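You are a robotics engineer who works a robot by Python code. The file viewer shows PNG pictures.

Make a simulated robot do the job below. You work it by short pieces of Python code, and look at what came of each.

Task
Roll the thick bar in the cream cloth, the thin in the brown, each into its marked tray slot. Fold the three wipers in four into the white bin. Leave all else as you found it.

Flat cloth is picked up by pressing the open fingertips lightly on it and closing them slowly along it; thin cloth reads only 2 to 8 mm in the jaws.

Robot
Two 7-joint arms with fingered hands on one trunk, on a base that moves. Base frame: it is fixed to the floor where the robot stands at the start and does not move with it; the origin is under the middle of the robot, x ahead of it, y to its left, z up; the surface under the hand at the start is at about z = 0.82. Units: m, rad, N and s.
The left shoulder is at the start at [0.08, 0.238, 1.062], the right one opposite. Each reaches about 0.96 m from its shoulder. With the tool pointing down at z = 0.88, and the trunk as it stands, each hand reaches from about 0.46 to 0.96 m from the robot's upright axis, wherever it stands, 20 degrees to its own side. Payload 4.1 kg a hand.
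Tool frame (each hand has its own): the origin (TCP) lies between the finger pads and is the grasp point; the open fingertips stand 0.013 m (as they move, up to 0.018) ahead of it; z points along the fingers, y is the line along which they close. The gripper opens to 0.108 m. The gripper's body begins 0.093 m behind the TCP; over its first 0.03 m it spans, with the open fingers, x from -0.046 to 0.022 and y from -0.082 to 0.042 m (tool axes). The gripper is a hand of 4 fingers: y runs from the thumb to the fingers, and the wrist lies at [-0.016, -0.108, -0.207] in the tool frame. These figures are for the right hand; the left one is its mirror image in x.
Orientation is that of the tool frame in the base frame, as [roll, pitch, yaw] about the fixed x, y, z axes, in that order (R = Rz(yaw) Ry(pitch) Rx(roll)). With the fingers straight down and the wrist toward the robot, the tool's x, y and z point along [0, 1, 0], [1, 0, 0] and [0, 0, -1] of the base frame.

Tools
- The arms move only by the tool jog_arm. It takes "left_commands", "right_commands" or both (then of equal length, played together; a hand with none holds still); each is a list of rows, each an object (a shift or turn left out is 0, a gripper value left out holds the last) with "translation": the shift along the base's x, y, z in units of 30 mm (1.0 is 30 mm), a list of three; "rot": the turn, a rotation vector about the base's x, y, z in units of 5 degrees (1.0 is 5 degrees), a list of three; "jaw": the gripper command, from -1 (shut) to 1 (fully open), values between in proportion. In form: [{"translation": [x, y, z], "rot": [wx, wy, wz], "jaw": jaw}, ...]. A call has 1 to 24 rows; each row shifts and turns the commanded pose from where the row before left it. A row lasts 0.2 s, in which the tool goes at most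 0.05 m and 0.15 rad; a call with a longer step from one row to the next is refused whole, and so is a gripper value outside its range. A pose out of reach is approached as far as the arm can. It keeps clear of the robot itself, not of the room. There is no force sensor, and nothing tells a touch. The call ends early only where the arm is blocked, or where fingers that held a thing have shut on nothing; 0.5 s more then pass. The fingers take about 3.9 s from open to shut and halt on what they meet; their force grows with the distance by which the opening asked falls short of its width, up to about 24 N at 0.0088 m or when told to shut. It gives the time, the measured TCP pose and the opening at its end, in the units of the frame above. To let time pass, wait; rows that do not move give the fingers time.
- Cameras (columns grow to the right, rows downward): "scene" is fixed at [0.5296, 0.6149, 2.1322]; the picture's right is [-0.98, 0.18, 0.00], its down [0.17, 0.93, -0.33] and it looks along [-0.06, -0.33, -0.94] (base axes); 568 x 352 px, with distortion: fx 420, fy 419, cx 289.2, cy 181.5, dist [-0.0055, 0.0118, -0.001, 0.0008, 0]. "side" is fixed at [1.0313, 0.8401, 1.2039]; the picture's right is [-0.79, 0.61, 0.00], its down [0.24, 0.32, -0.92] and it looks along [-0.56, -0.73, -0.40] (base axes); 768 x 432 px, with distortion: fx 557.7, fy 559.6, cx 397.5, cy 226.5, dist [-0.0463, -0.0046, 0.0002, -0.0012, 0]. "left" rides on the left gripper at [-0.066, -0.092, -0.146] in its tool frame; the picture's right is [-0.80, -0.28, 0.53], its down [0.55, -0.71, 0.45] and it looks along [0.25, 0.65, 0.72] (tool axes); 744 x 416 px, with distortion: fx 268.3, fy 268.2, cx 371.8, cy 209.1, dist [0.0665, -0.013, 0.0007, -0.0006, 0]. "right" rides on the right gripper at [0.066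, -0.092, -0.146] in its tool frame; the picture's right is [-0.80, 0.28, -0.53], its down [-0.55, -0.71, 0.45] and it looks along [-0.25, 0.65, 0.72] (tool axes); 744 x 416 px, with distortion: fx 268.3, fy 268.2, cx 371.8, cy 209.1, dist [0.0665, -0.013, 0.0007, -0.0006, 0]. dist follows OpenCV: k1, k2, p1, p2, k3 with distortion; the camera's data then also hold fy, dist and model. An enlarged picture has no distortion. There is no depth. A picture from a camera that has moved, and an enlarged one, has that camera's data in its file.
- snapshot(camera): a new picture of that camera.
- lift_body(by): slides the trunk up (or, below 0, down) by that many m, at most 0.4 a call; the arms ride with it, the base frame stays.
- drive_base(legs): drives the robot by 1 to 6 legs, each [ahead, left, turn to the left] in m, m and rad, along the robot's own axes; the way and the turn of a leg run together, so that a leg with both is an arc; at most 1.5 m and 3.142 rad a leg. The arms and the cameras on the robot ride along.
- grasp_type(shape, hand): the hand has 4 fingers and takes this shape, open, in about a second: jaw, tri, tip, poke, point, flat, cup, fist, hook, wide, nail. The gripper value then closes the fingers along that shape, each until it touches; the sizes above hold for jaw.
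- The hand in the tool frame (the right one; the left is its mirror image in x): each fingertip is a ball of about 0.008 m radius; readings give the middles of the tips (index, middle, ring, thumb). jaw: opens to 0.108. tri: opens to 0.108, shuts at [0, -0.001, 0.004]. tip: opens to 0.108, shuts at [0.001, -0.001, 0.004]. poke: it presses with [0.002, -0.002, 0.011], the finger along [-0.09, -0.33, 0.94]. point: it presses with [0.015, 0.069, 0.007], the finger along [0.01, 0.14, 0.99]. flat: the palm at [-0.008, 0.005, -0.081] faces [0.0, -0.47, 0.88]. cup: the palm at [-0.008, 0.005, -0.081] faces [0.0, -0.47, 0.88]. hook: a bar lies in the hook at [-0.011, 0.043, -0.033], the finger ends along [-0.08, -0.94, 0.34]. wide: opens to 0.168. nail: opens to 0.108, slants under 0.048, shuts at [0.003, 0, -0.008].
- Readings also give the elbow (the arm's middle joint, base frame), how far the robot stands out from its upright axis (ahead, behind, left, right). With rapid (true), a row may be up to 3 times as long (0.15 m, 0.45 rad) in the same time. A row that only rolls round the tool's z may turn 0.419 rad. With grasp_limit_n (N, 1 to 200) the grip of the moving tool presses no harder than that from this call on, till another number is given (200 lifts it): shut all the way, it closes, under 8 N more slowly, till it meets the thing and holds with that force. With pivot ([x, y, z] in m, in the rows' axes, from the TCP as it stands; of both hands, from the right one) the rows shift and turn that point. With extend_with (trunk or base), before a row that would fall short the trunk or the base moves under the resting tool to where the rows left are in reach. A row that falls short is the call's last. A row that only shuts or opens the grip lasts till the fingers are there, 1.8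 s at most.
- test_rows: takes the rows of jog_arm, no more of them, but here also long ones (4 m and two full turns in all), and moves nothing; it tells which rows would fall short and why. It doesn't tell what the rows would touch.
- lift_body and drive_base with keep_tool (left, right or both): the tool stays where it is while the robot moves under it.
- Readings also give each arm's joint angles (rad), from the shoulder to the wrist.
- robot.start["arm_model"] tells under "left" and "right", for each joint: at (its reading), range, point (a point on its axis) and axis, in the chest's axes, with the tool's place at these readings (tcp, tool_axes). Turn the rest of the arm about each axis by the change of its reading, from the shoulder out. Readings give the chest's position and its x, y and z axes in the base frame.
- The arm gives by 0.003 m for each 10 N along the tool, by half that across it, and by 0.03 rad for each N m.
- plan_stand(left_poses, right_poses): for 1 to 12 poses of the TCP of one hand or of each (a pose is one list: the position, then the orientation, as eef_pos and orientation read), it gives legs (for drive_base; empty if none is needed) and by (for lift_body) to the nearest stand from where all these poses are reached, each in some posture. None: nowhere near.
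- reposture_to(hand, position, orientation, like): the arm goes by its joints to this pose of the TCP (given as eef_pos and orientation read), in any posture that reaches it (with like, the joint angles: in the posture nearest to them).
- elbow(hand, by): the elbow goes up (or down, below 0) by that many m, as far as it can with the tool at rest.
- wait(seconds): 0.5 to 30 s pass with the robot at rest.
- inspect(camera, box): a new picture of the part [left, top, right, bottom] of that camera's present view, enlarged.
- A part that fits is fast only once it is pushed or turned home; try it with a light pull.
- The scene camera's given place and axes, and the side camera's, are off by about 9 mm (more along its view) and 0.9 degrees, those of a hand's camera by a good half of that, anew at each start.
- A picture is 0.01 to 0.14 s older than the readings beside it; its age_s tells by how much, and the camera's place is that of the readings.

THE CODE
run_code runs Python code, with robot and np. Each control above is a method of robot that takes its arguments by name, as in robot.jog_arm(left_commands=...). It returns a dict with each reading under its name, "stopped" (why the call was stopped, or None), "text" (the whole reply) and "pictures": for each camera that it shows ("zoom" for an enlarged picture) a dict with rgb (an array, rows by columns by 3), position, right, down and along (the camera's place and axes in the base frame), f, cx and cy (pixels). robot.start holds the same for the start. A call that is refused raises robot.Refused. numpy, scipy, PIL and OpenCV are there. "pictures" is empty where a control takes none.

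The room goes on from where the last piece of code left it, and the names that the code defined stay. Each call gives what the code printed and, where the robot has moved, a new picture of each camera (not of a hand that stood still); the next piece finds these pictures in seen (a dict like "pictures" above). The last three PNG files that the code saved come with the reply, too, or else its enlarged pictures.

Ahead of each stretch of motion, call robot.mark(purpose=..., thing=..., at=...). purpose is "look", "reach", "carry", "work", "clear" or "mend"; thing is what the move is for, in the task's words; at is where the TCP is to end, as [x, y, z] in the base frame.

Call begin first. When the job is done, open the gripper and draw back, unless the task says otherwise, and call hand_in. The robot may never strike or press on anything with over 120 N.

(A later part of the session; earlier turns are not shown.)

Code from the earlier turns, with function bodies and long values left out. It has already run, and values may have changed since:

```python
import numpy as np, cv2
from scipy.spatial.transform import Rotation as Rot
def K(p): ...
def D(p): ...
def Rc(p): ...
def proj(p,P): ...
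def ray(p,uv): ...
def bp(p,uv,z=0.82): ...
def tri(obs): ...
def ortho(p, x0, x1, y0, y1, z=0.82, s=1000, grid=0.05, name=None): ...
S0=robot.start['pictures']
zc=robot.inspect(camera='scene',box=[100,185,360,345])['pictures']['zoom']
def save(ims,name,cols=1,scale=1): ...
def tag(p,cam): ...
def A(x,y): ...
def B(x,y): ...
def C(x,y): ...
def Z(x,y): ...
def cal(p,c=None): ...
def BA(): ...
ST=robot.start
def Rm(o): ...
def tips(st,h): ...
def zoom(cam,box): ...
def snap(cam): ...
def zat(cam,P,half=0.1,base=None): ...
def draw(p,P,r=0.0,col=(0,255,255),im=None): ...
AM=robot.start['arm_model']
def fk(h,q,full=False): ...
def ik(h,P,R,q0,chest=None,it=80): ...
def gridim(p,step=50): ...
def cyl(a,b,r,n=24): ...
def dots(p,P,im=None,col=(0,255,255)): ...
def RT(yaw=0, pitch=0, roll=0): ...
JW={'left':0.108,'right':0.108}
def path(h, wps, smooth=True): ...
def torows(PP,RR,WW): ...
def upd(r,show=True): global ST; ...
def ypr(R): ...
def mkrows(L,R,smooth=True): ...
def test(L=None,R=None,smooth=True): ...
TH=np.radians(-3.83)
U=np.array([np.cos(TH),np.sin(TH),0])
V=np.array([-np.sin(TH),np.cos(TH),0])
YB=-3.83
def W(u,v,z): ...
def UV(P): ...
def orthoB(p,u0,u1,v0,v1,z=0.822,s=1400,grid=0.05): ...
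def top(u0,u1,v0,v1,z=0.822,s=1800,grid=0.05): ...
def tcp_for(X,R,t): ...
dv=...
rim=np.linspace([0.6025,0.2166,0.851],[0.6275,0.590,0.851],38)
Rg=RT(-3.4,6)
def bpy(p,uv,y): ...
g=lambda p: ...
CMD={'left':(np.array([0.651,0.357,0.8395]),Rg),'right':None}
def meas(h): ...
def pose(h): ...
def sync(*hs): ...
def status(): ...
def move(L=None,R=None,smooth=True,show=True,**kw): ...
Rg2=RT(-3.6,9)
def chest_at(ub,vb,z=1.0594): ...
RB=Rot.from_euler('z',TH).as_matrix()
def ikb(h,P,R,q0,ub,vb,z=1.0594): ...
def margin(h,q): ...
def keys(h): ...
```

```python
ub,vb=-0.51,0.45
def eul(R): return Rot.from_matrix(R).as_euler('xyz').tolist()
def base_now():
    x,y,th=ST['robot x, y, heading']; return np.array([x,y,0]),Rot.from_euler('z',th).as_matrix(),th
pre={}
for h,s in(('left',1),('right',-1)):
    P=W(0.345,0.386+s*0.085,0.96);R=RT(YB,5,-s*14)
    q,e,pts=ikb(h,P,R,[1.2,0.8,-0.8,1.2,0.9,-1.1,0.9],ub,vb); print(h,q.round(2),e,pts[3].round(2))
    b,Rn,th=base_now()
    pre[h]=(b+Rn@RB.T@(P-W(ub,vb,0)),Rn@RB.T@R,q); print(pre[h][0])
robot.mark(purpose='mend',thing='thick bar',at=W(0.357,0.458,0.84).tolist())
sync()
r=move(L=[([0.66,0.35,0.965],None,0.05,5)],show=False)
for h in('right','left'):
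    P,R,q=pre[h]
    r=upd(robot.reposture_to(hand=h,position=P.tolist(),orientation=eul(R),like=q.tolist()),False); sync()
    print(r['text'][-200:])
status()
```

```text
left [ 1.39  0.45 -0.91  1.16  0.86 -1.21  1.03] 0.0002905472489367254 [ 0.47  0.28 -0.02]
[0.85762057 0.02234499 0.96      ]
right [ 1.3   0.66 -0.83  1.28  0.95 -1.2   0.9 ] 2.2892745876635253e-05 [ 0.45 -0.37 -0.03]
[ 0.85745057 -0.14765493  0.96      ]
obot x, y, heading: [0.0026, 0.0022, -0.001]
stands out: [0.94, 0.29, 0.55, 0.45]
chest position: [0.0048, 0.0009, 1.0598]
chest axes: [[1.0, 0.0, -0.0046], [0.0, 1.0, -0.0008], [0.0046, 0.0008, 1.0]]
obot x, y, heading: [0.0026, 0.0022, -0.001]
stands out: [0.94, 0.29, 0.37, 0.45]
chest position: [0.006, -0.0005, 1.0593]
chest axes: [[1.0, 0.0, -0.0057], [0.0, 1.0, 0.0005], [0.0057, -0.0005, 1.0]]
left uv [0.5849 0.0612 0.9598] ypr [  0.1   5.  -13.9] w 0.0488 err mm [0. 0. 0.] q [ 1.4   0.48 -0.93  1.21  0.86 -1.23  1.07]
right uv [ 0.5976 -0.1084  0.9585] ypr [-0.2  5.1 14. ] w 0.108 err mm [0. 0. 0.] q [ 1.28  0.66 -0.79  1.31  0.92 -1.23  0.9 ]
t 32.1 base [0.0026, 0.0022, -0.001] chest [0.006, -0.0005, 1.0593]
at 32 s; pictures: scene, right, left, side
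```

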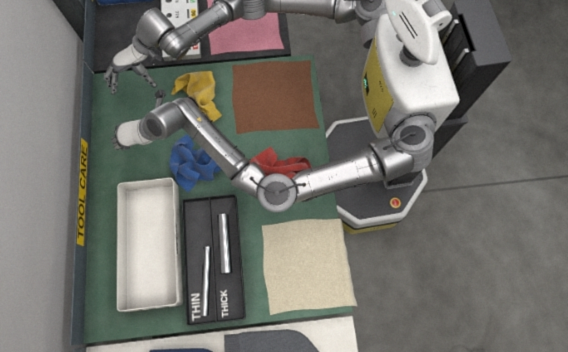

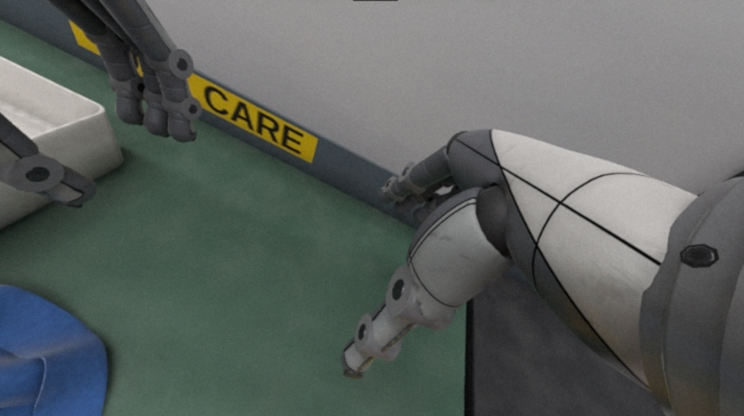

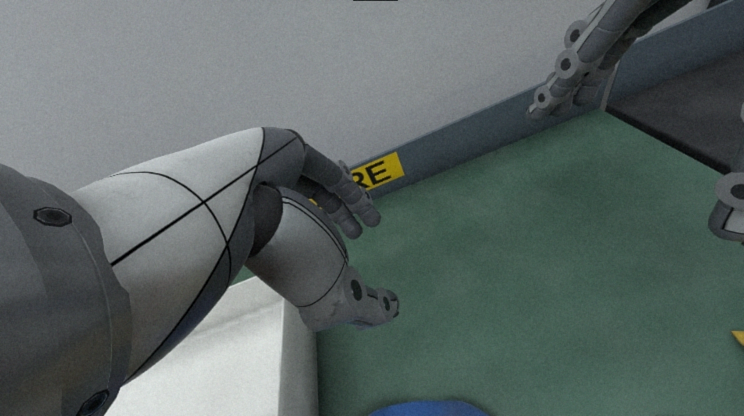

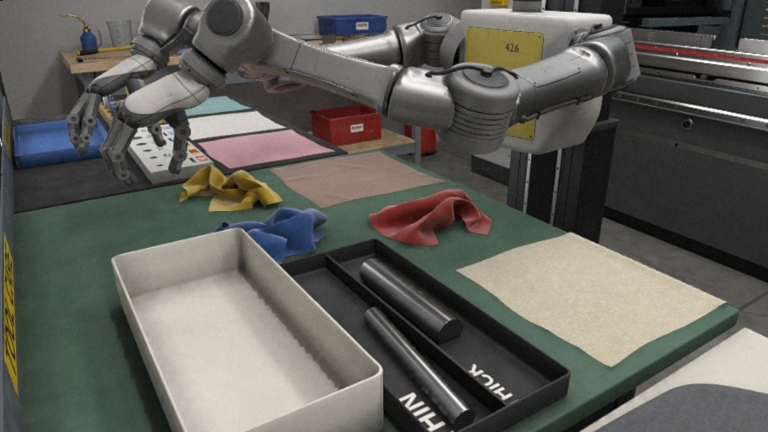

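```python
now=snap('scene')
o0=orthoB(zc,0.25,0.78,0.05,0.66,z=0.888,s=1300); zc2=zoom('scene',[100,165,360,335]); o1=orthoB(zc2,0.25,0.78,0.05,0.66,z=0.888,s=1300)
save([o0,o1],'a.png',2)
d=np.abs(now['rgb'].astype(int)-S0['scene']['rgb']).max(2).clip(0,85)*3
sd=snap('side'); d2=np.abs(sd['rgb'].astype(int)-S0['side']['rgb']).max(2).clip(0,85)*3
save([np.dstack([d]*3).astype(np.uint8),np.dstack([d2]*3).astype(np.uint8)],'b.png',2)
```

```text
at 32 s; pictures: a.png, b.png
```

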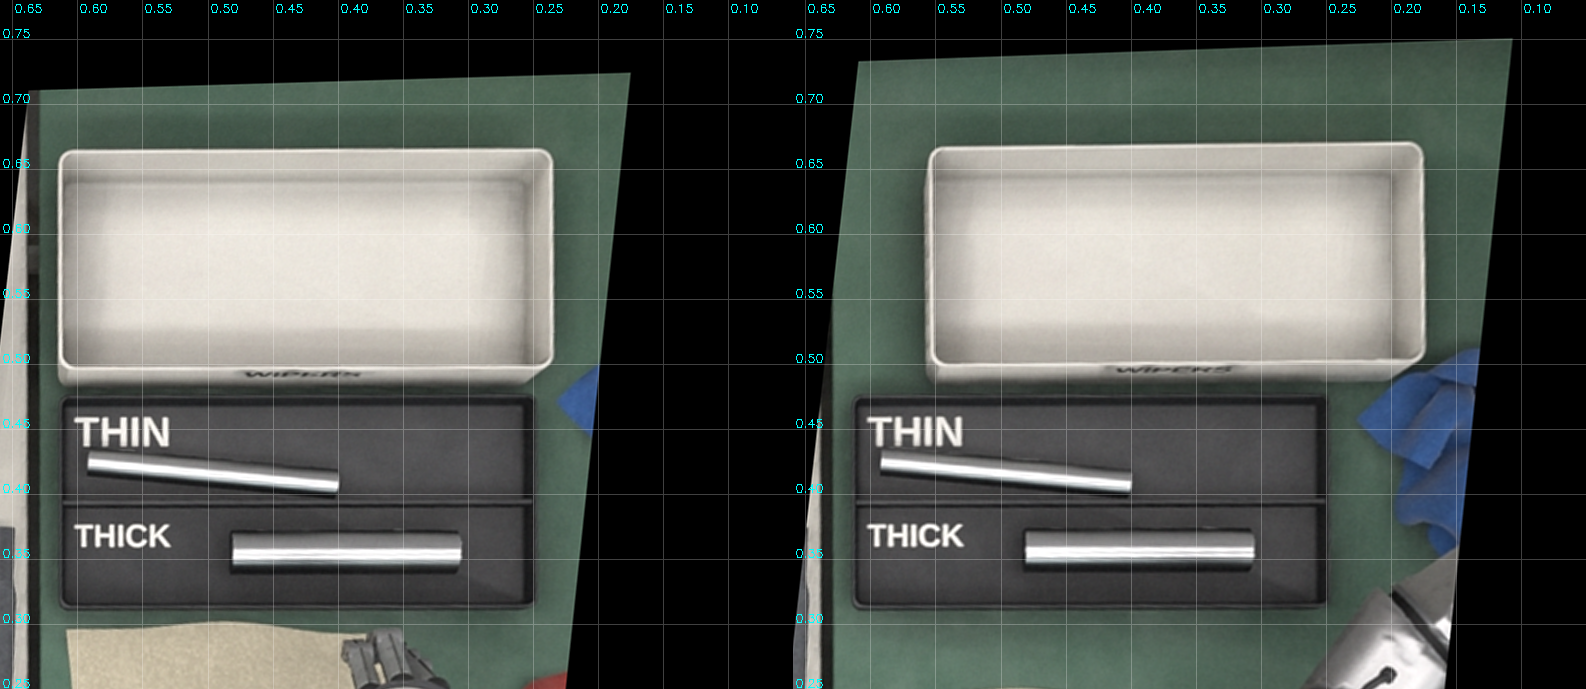

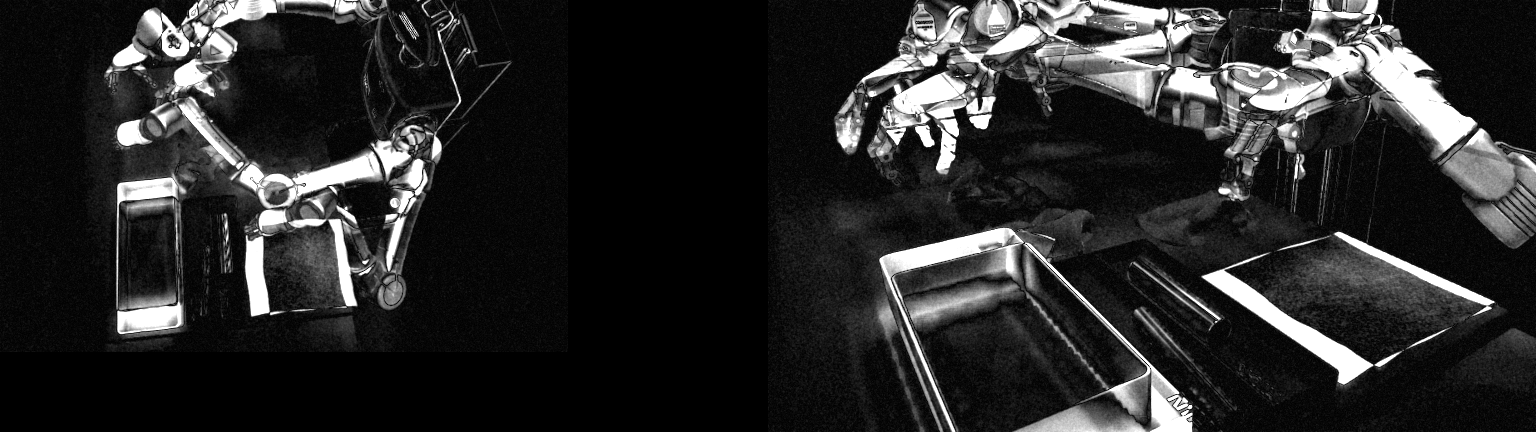

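```python
Rp=RT(YB-21,0,10)
tp=np.array(ST['left_fingertips'])@Rp.T; print(tp@V,tp@U)
lead=(tp@V).max()+0.008
robot.mark(purpose='mend',thing='white bin',at=W(0.584,0.232-lead,0.866).tolist())
wp=[(W(0.584,0.11,0.90),Rp,0.049,4),(W(0.584,0.168-lead,0.866),Rp,None,3),(W(0.583,0.233-lead,0.866),Rp,None,7)]
test(L=wp)
r=move(L=wp)
zc2=zoom('scene',[100,165,360,345]); o1=orthoB(zc2,0.25,0.78,0.05,0.66,z=0.888,s=1300)
save([o0,o1],'a.png',2)
```

```text
[-0.01874576 -0.00178021  0.01288666  0.01583734] [ 0.02718793  0.03455731  0.04072297 -0.02991109]
too fast left 0.0207 0.152
every row is in reach
left fingertips at the last pose, as now bent (base frame): [[0.891, 0.149, 0.861], [0.9, 0.166, 0.864], [0.907, 0.181, 0.871], [0.837, 0.187, 0.864]]
too fast left 0.0207 0.152
Traceback (most recent call last):
  File "code23", line 8, in <module>
    r=move(L=wp)
  File "code18", line 15, in move
    r=robot.jog_arm(**{h+'_commands':v[i:i+24] for h,v in rows.items()},**kw)
Refused: row 1 steps farther than a row can; nothing moved
at 32 s; pictures: scene, side
```

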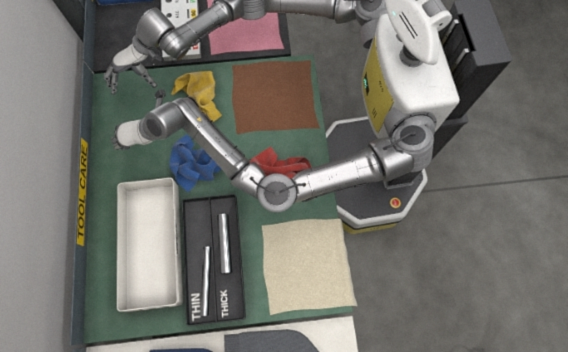

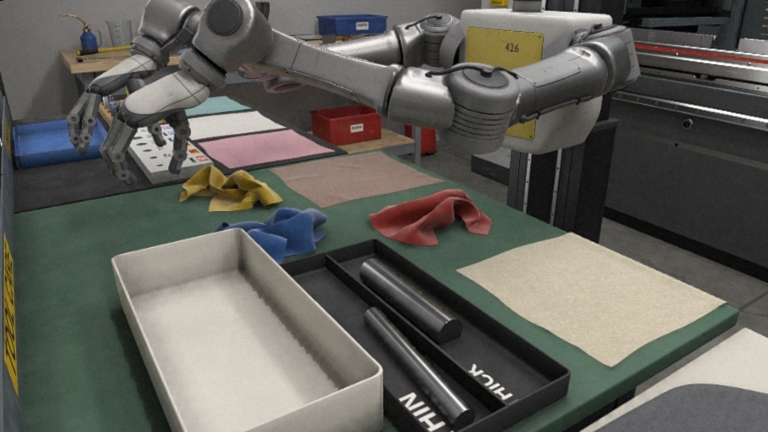

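```python
Rp=RT(YB-19,0,10)
tp=np.array(ST['left_fingertips'])@Rp.T
lead=(tp@V).max()+0.008
wp=[(W(0.582,0.11,0.90),Rp,0.049,5),(W(0.582,0.168-lead,0.866),Rp,None,3),(W(0.581,0.232-lead,0.866),Rp,None,7)]
r=move(L=wp)
zc2=zoom('scene',[100,165,360,345]); o1=orthoB(zc2,0.25,0.78,0.05,0.66,z=0.888,s=1300)
save([o0,o1],'a.png',2)
```

```text
left uv [0.5805 0.2098 0.8659] ypr [-23.   -0.3   9.7] w 0.0495 err mm [-0.5  0.7 -0.1] q [ 1.31  0.64 -1.05  1.19  1.   -1.12  0.39]
right uv [ 0.5976 -0.108   0.9586] ypr [-0.   5.1 14. ] w 0.108 err mm [0. 0. 0.] q [ 1.28  0.66 -0.79  1.31  0.92 -1.23  0.9 ]
t 35.5 base [0.0026, 0.0022, -0.001] chest [0.006, -0.0001, 1.0588]
at 36 s; pictures: scene, left, side, a.png
```

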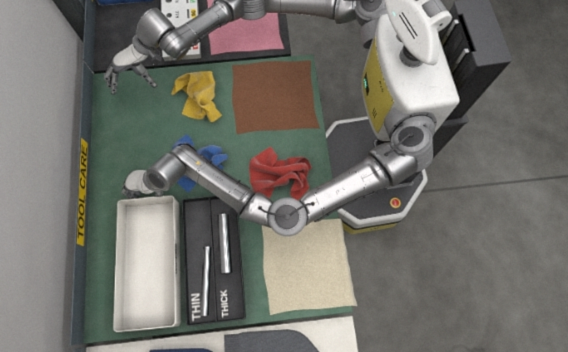

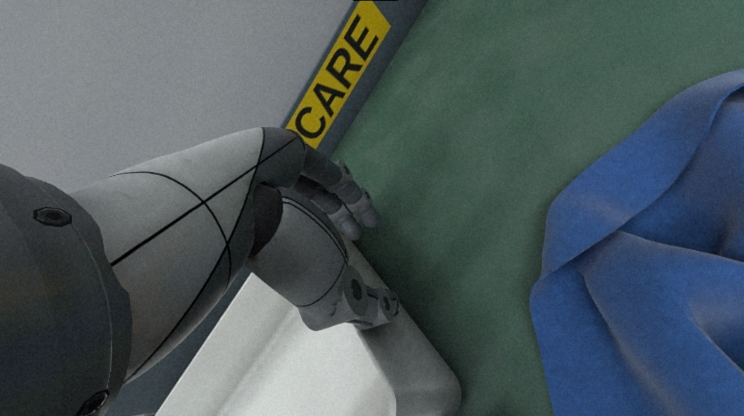

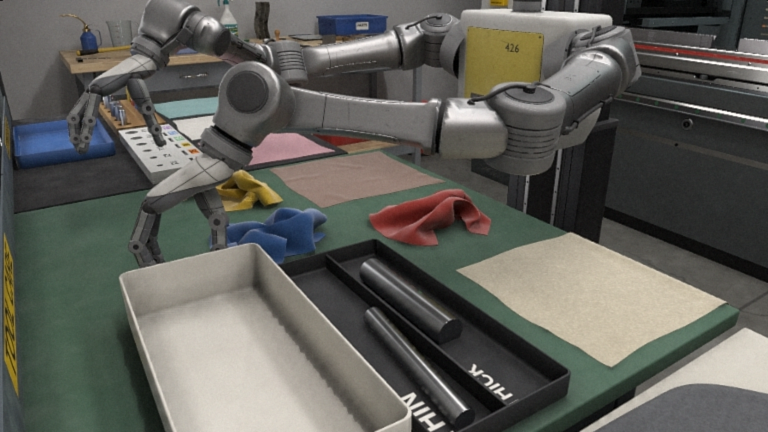

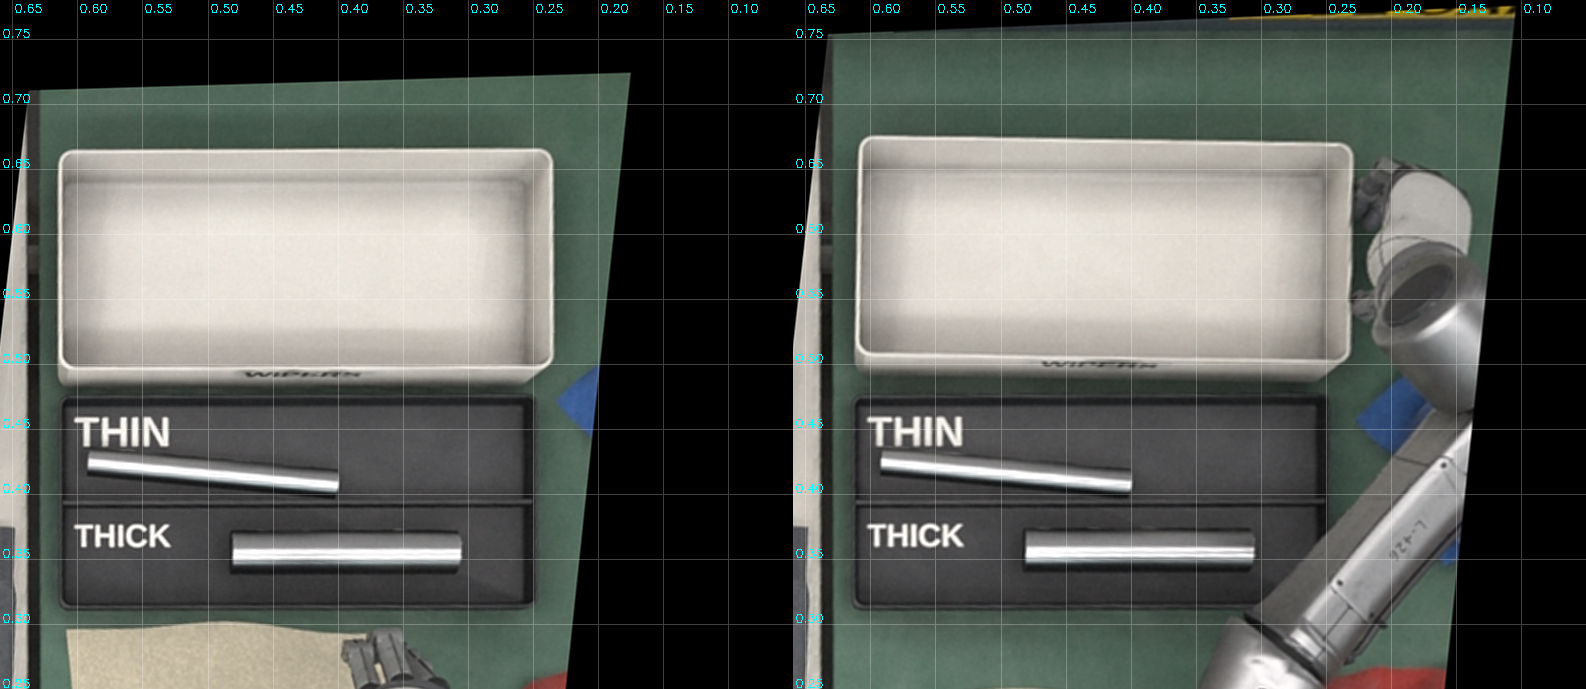

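```python
robot.mark(purpose='clear',thing='white bin',at=pre['left'][0].tolist())
r=move(L=[(W(0.581,0.18,0.885),Rp,None,2),(pre['left'][0],pre['left'][1],None,6)],show=False)
def drive(ub,vb,yaw=YB,**kw):
    b,Rn,th=base_now(); d=Rn.T@(W(ub,vb,0)-b); dth=np.radians(yaw)-th
    # arc compensation: the way is along axes that turn with the leg
    d=Rot.from_euler('z',-dth/2).as_matrix()@d
    r=upd(robot.drive_base(legs=[[float(d[0]),float(d[1]),float(dth)]],**kw),False); sync()
    b,Rn,th=base_now(); print('base uv',UV(b),np.degrees(th))
    return r
def shape(h,s):
    r=upd(robot.grasp_type(shape=s,hand=h),False); JW[h]=0.108; return r
robot.mark(purpose='reach',thing='thick bar',at=W(0.357,0.458,0.84).tolist())
drive(-0.51,0.45)
shape('left','tip'); shape('right','tip')
status(); print(ST['left_fingertips'],ST['right_fingertips'])
save([g(zat('side',ST['left_eef_pos'],0.1)),g(zat('side',ST['right_eef_pos'],0.1))],'a.png',2)
```

```text
base uv [-0.5113  0.4443  0.    ] -3.7815214478634336
left uv [0.3443 0.4723 0.9605] ypr [ -3.5   5.1 -14.2] w 0.1049 err mm [0. 0. 0.] q [ 1.4   0.48 -0.92  1.22  0.86 -1.23  1.07]
right uv [0.3466 0.3016 0.9586] ypr [-3.7  5.1 14. ] w 0.1005 err mm [0. 0. 0.] q [ 1.28  0.66 -0.79  1.31  0.92 -1.23  0.9 ]
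t 42.8 base [-0.2104, 0.4774, -0.066] chest [-0.2061, 0.4781, 1.0586]
[[0.0, 0.0609, 0.0032], [0.0102, -0.0035, -0.0513], [0.027, -0.0074, -0.0583], [0.0074, -0.0612, 0.0023]] [[0.001, 0.0613, 0.0033], [-0.01, -0.004, -0.0444], [-0.027, -0.0082, -0.0564], [-0.0073, -0.0612, 0.0019]]
at 44 s; pictures: scene, right, left, side, a.png
```

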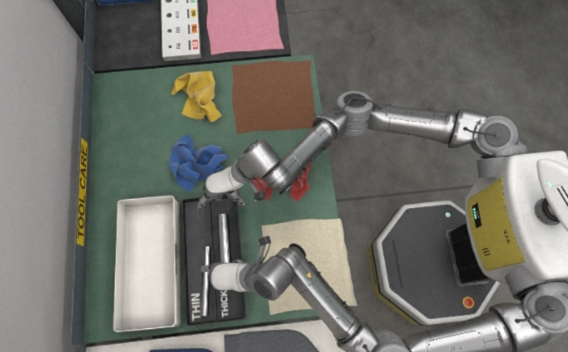

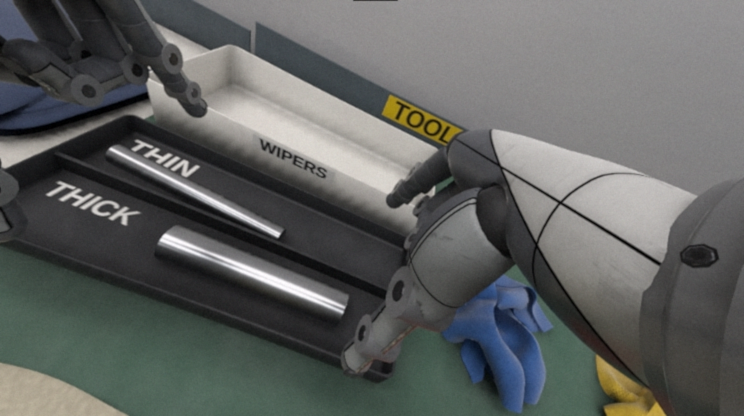

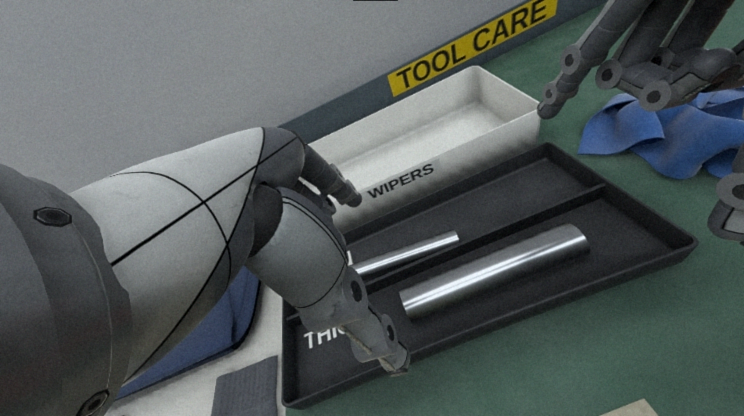

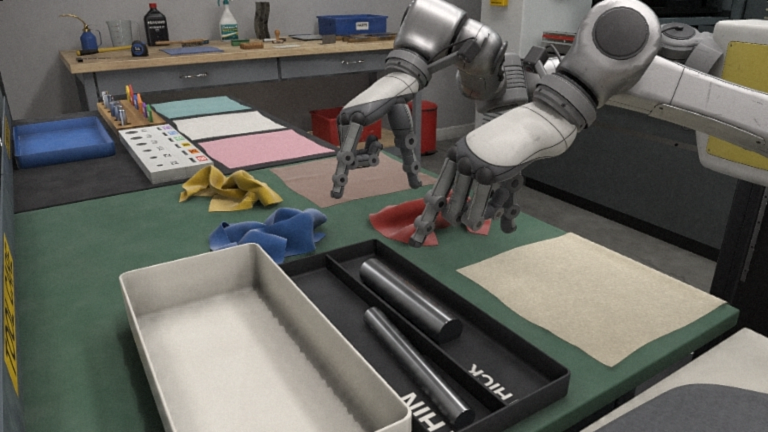

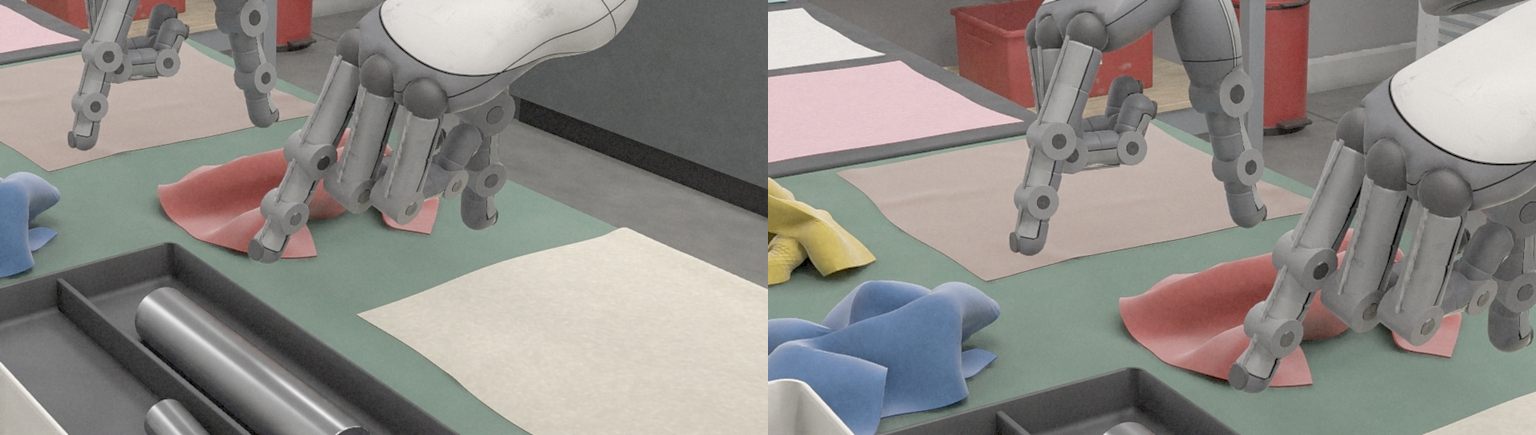

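```python
TK=np.array([W(0.362,0.2963,0.8355),W(0.3605,0.4756,0.8355)])
P=np.vstack([cyl(*TK,0.017),dv,rim]); T=np.vstack([tips(ST,'left')[[0,3]],tips(ST,'right')[[0,3]]])
pp=[zat('left',TK.mean(0),0.1),zat('right',TK.mean(0),0.1),zat('side',TK.mean(0)+[0,0,0.0],0.08),zat('side',TK.mean(0)+[0,0,0.12],0.09)]
save([draw(p,T,0.008,(255,0,255),dots(p,P,g(p))) for p in pp],'a.png',2,1.2)
```

```text
at 49 s; pictures: a.png
```

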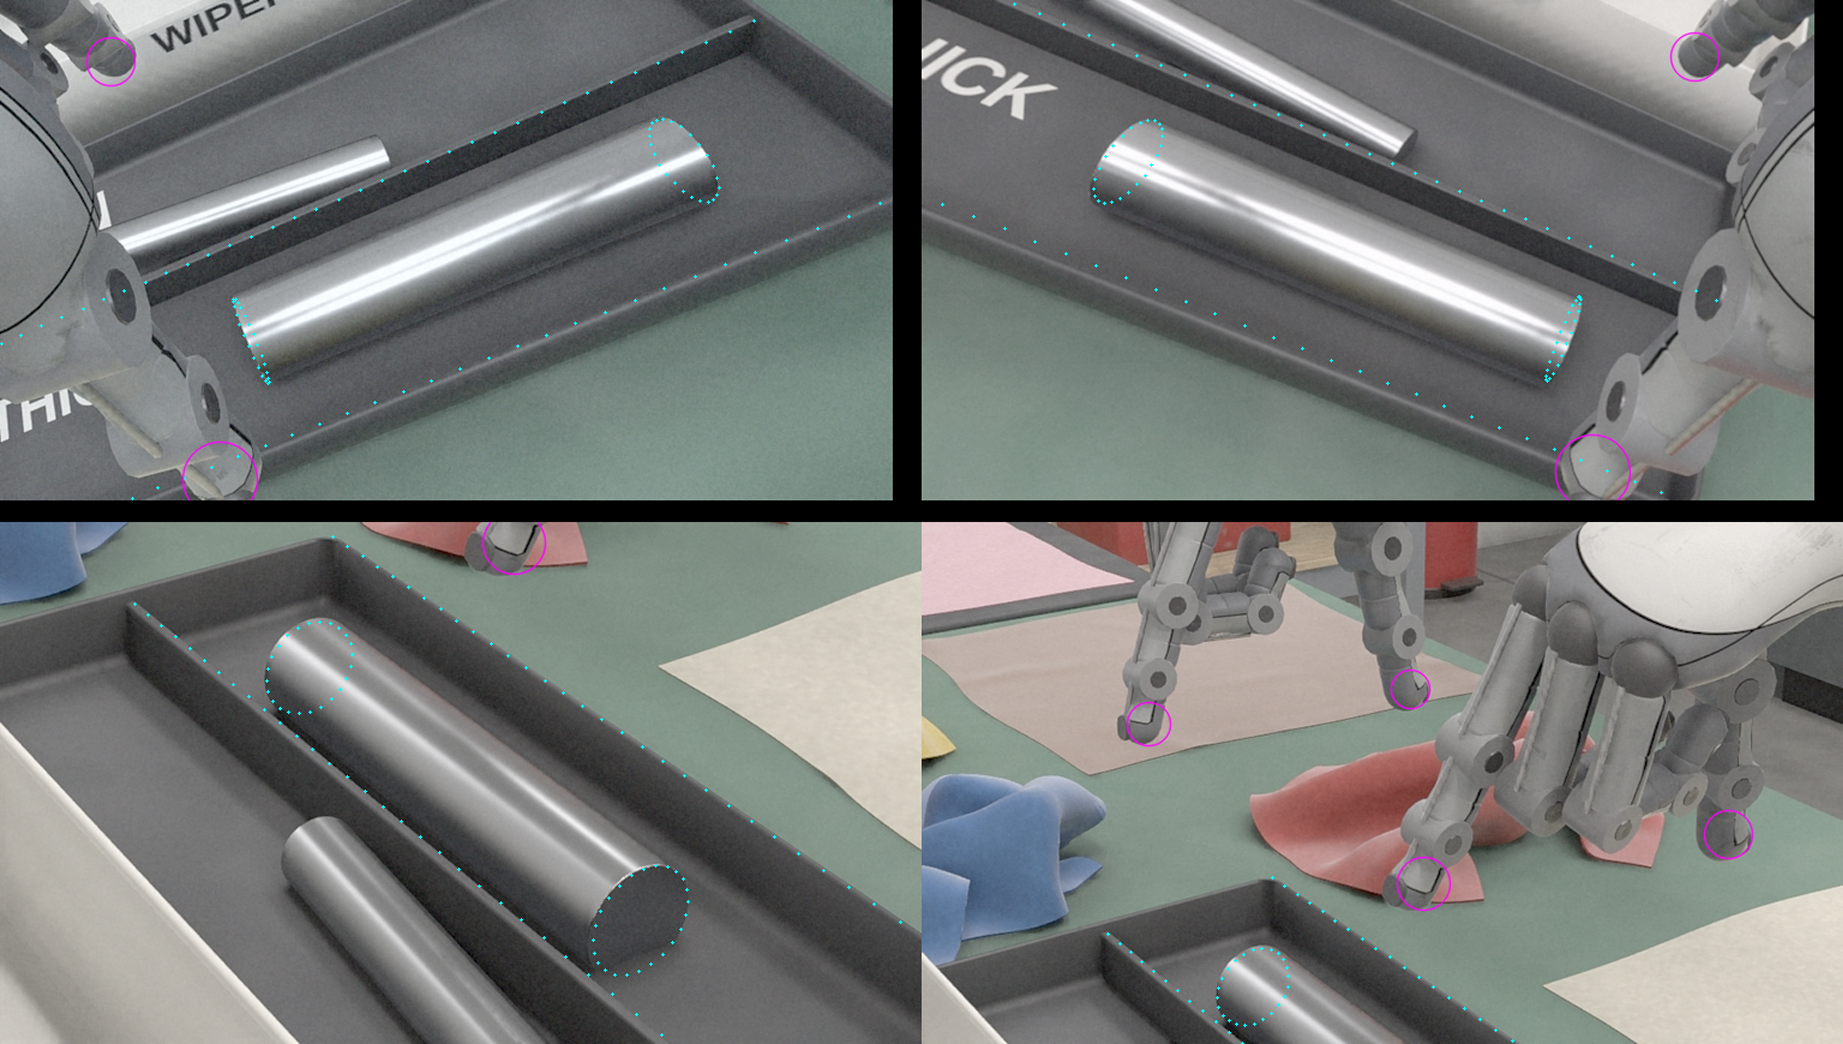

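```python
RL=RT(YB,3,-10); RR=RT(YB,3,10)
r=move(L=[(W(0.359,0.458,0.875),RL,0.045,11),(W(0.359,0.456,0.858),RL,0.038,2),(W(0.359,0.456,0.8385),RL,0.038,4)],
       R=[(W(0.359,0.314,0.875),RR,0.045,11),(W(0.359,0.316,0.858),RR,0.038,2),(W(0.359,0.316,0.8385),RR,0.038,4)])
print(UV(tips(ST,'left')),UV(tips(ST,'right')))
pp=[zat('left',TK.mean(0),0.08),zat('right',TK.mean(0),0.08),zat('side',TK[1]+[0,0,0.015],0.045),zat('side',TK[0]+[0,0.02,0.015],0.05)]
save([g(p) for p in pp],'a.png',2)
```

```text
left uv [0.3575 0.456  0.8409] ypr [ -4.1   3.5 -10.2] w 0.0363 err mm [-1.5  0.1  2.4] q [ 1.31  0.34 -1.    1.02  0.77 -1.08  1.02]
right uv [0.3574 0.316  0.8415] ypr [-3.9  3.1 10. ] w 0.0361 err mm [-1.6  0.1  3. ] q [ 1.18  0.54 -0.87  1.18  0.8  -1.12  0.88]
t 55.1 base [-0.2105, 0.4774, -0.066] chest [-0.208, 0.4784, 1.0587]
[[0.3809 0.4557 0.8386]
 [0.3502 0.4753 0.8903]
 [0.3466 0.4928 0.8943]
 [0.3303 0.4568 0.836 ]] [[0.3838 0.3174 0.8376]
 [0.35   0.2979 0.8895]
 [0.346  0.2797 0.8943]
 [0.3314 0.3145 0.8372]]
at 55 s; pictures: scene, right, left, side, a.png
```

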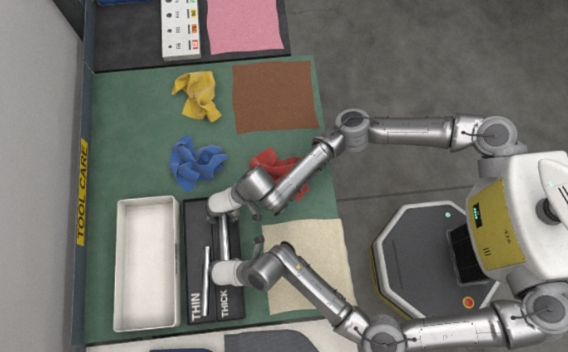

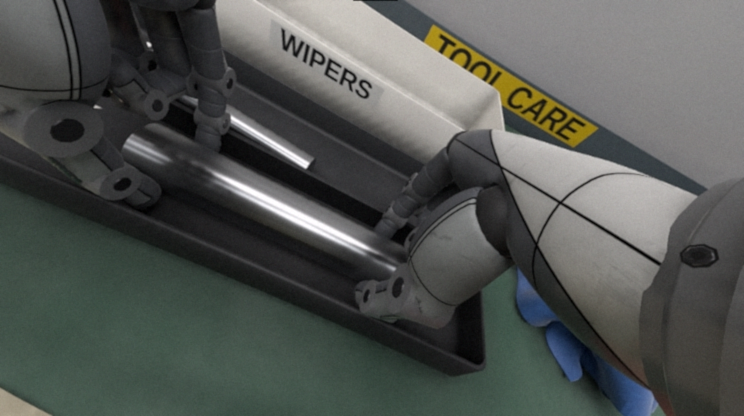

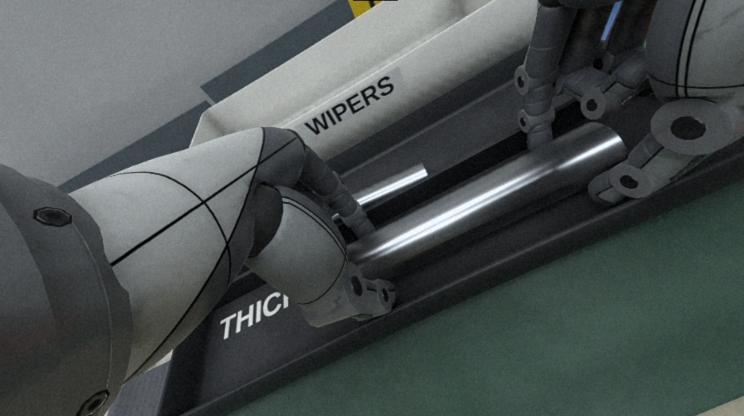

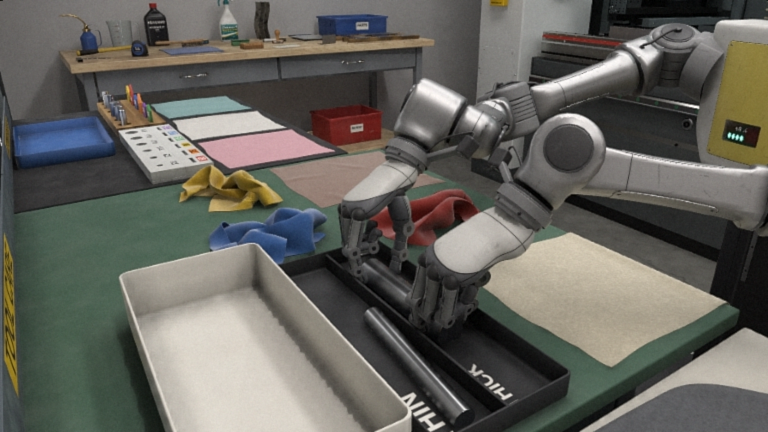

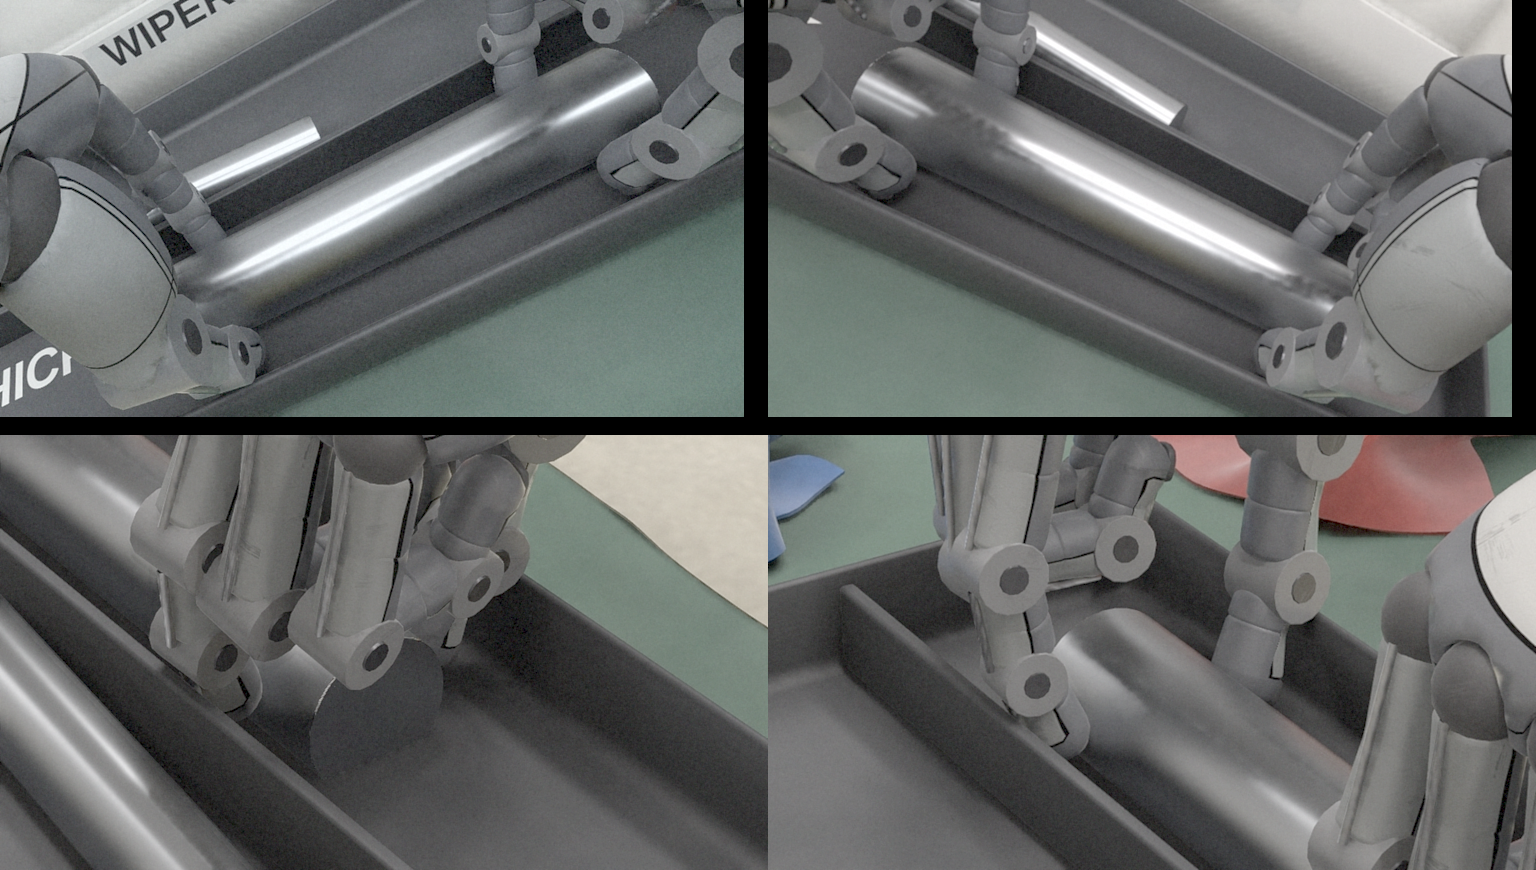

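```python
r=move(L=[(None,None,0.0,1)],R=[(None,None,0.0,1)])
print(UV(tips(ST,'left'))[[0,3]],UV(tips(ST,'right'))[[0,3]])
robot.mark(purpose='carry',thing='thick bar',at=W(0.082,0.545,0.838).tolist())
d=np.array([0,0,0.018])
r=move(L=[(pose('left')[0]+d,None,0.0,5)],R=[(pose('right')[0]+d,None,0.0,5)])
print(UV(tips(ST,'left'))[[0,3]],UV(tips(ST,'right'))[[0,3]])
pp=[zat('left',TK.mean(0),0.08),zat('side',TK.mean(0)+[0,0,0.02],0.07)]
save([g(p) for p in pp],'a.png',2)
```

```text
left uv [0.3583 0.457  0.84  ] ypr [ -3.6   3.2 -10.2] w 0.0306 err mm [-0.7  1.   1.5] q [ 1.31  0.34 -1.    1.02  0.77 -1.09  1.02]
right uv [0.3582 0.3153 0.8395] ypr [-4.1  3.1 10. ] w 0.0255 err mm [-0.8 -0.6  1. ] q [ 1.18  0.54 -0.87  1.18  0.79 -1.12  0.88]
t 56.4 base [-0.2104, 0.4774, -0.066] chest [-0.207, 0.4782, 1.0586]
[[0.3807 0.4536 0.8379]
 [0.3354 0.4576 0.8358]] [[0.3814 0.3171 0.8364]
 [0.3353 0.3148 0.8349]]
left uv [0.36   0.4565 0.8528] ypr [ -3.5   2.8 -10. ] w 0.0293 err mm [ 1.   0.4 -3.7] q [ 1.34  0.36 -1.02  1.03  0.8  -1.1   1.03]
right uv [0.3599 0.3149 0.8534] ypr [-4.3  2.7  9.9] w 0.0242 err mm [ 0.8 -1.1 -3.1] q [ 1.21  0.56 -0.88  1.19  0.82 -1.14  0.89]
t 57.9 base [-0.2104, 0.4774, -0.066] chest [-0.2041, 0.4778, 1.0584]
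[[0.3824 0.4532 0.8506]
 [0.3371 0.4571 0.8488]] [[0.382  0.3162 0.8497]
 [0.3369 0.3145 0.8489]]
at 58 s; pictures: scene, right, left, side, a.png
```

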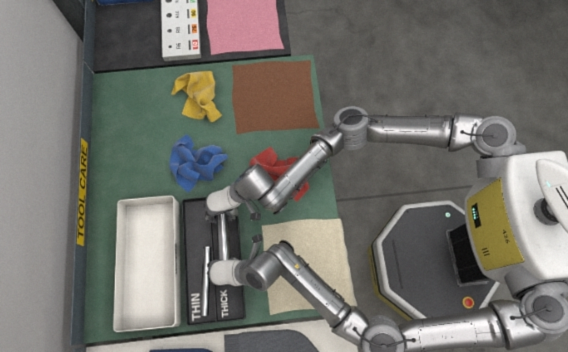

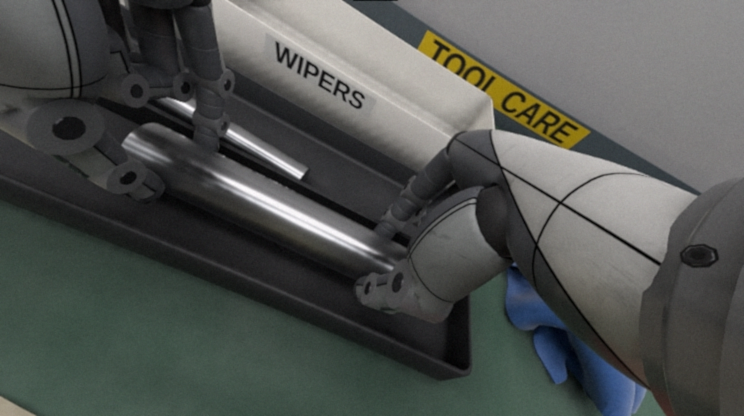

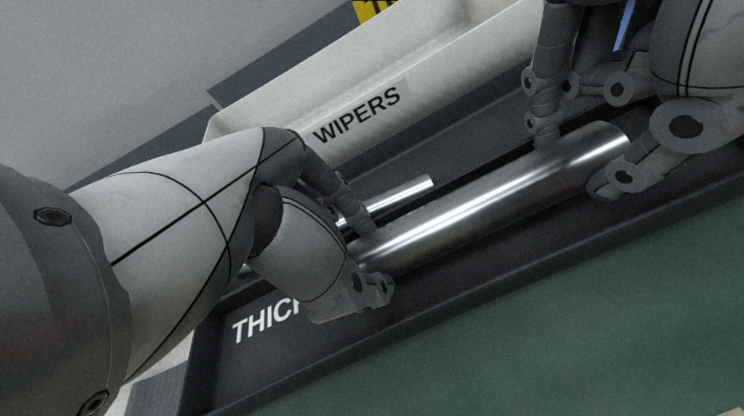

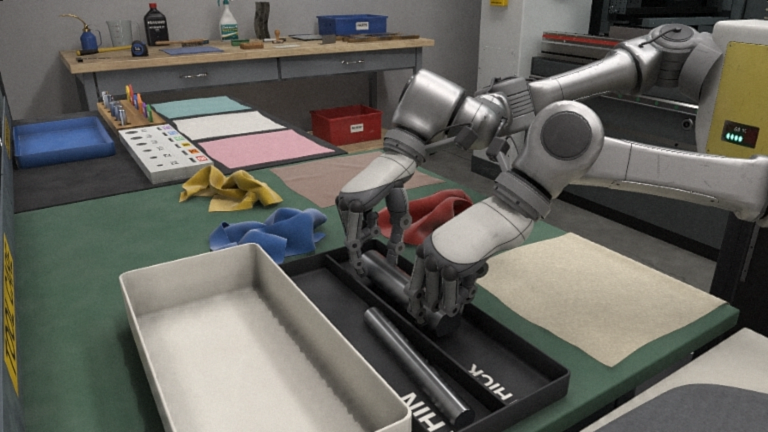

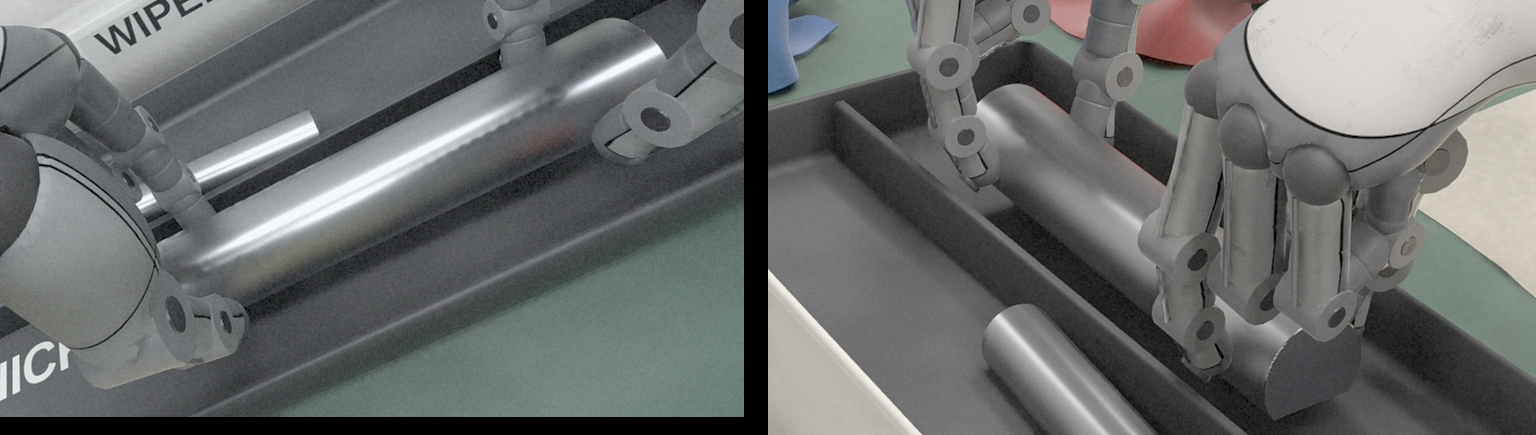

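```python
def both(wps):
    # wps: (u, vc, half, z, pitch, lean, width, rows)
    L=[(W(u,vc+hf,z),RT(YB,p,-ln),w,n) for u,vc,hf,z,p,ln,w,n in wps]
    R=[(W(u,vc-hf,z),RT(YB,p,ln),w,n) for u,vc,hf,z,p,ln,w,n in wps]
    return dict(L=L,R=R)
wp=both([(0.355,0.387,0.07,0.887,3,10,0,3),(0.25,0.42,0.07,0.892,3,10,0,5),(0.10,0.473,0.07,0.868,3,10,0,7),(0.087,0.477,0.07,0.8355,3,10,0,6)])
test(**wp)
r=move(**wp)
print(UV(tips(ST,'left'))[[0,3]],UV(tips(ST,'right'))[[0,3]])
pp=[zat('left',W(0.088,0.477,0.83),0.08),zat('side',W(0.088,0.5,0.84),0.09)]
save([g(p) for p in pp],'a.png',2)
```

```text
every row is in reach
left fingertips at the last pose, as now bent (base frame): [[0.415, 0.536, 0.833], [0.389, 0.561, 0.896], [0.387, 0.58, 0.9], [0.371, 0.542, 0.831]]
right fingertips at the last pose, as now bent (base frame): [[0.405, 0.401, 0.833], [0.376, 0.382, 0.897], [0.372, 0.363, 0.902], [0.36, 0.403, 0.832]]
left uv [0.0867 0.5488 0.8373] ypr [ -3.7   3.1 -10.1] w 0.0288 err mm [-0.1  1.8  1.8] q [ 0.91  0.83 -0.95  2.27  0.59 -1.56  1.47]
right uv [0.0866 0.4071 0.8368] ypr [-4.5  3.   9.9] w 0.0251 err mm [-0.4  0.1  1.3] q [ 0.94  0.64 -0.96  2.21  0.52 -1.68  1.5 ]
t 62.6 base [-0.2104, 0.4774, -0.066] chest [-0.2069, 0.479, 1.0588]
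[[0.1106 0.5455 0.8352]
 [0.0653 0.5493 0.8325]] [[0.1104 0.4086 0.8336]
 [0.0637 0.4067 0.8322]]
at 63 s; pictures: scene, right, left, side, a.png
```

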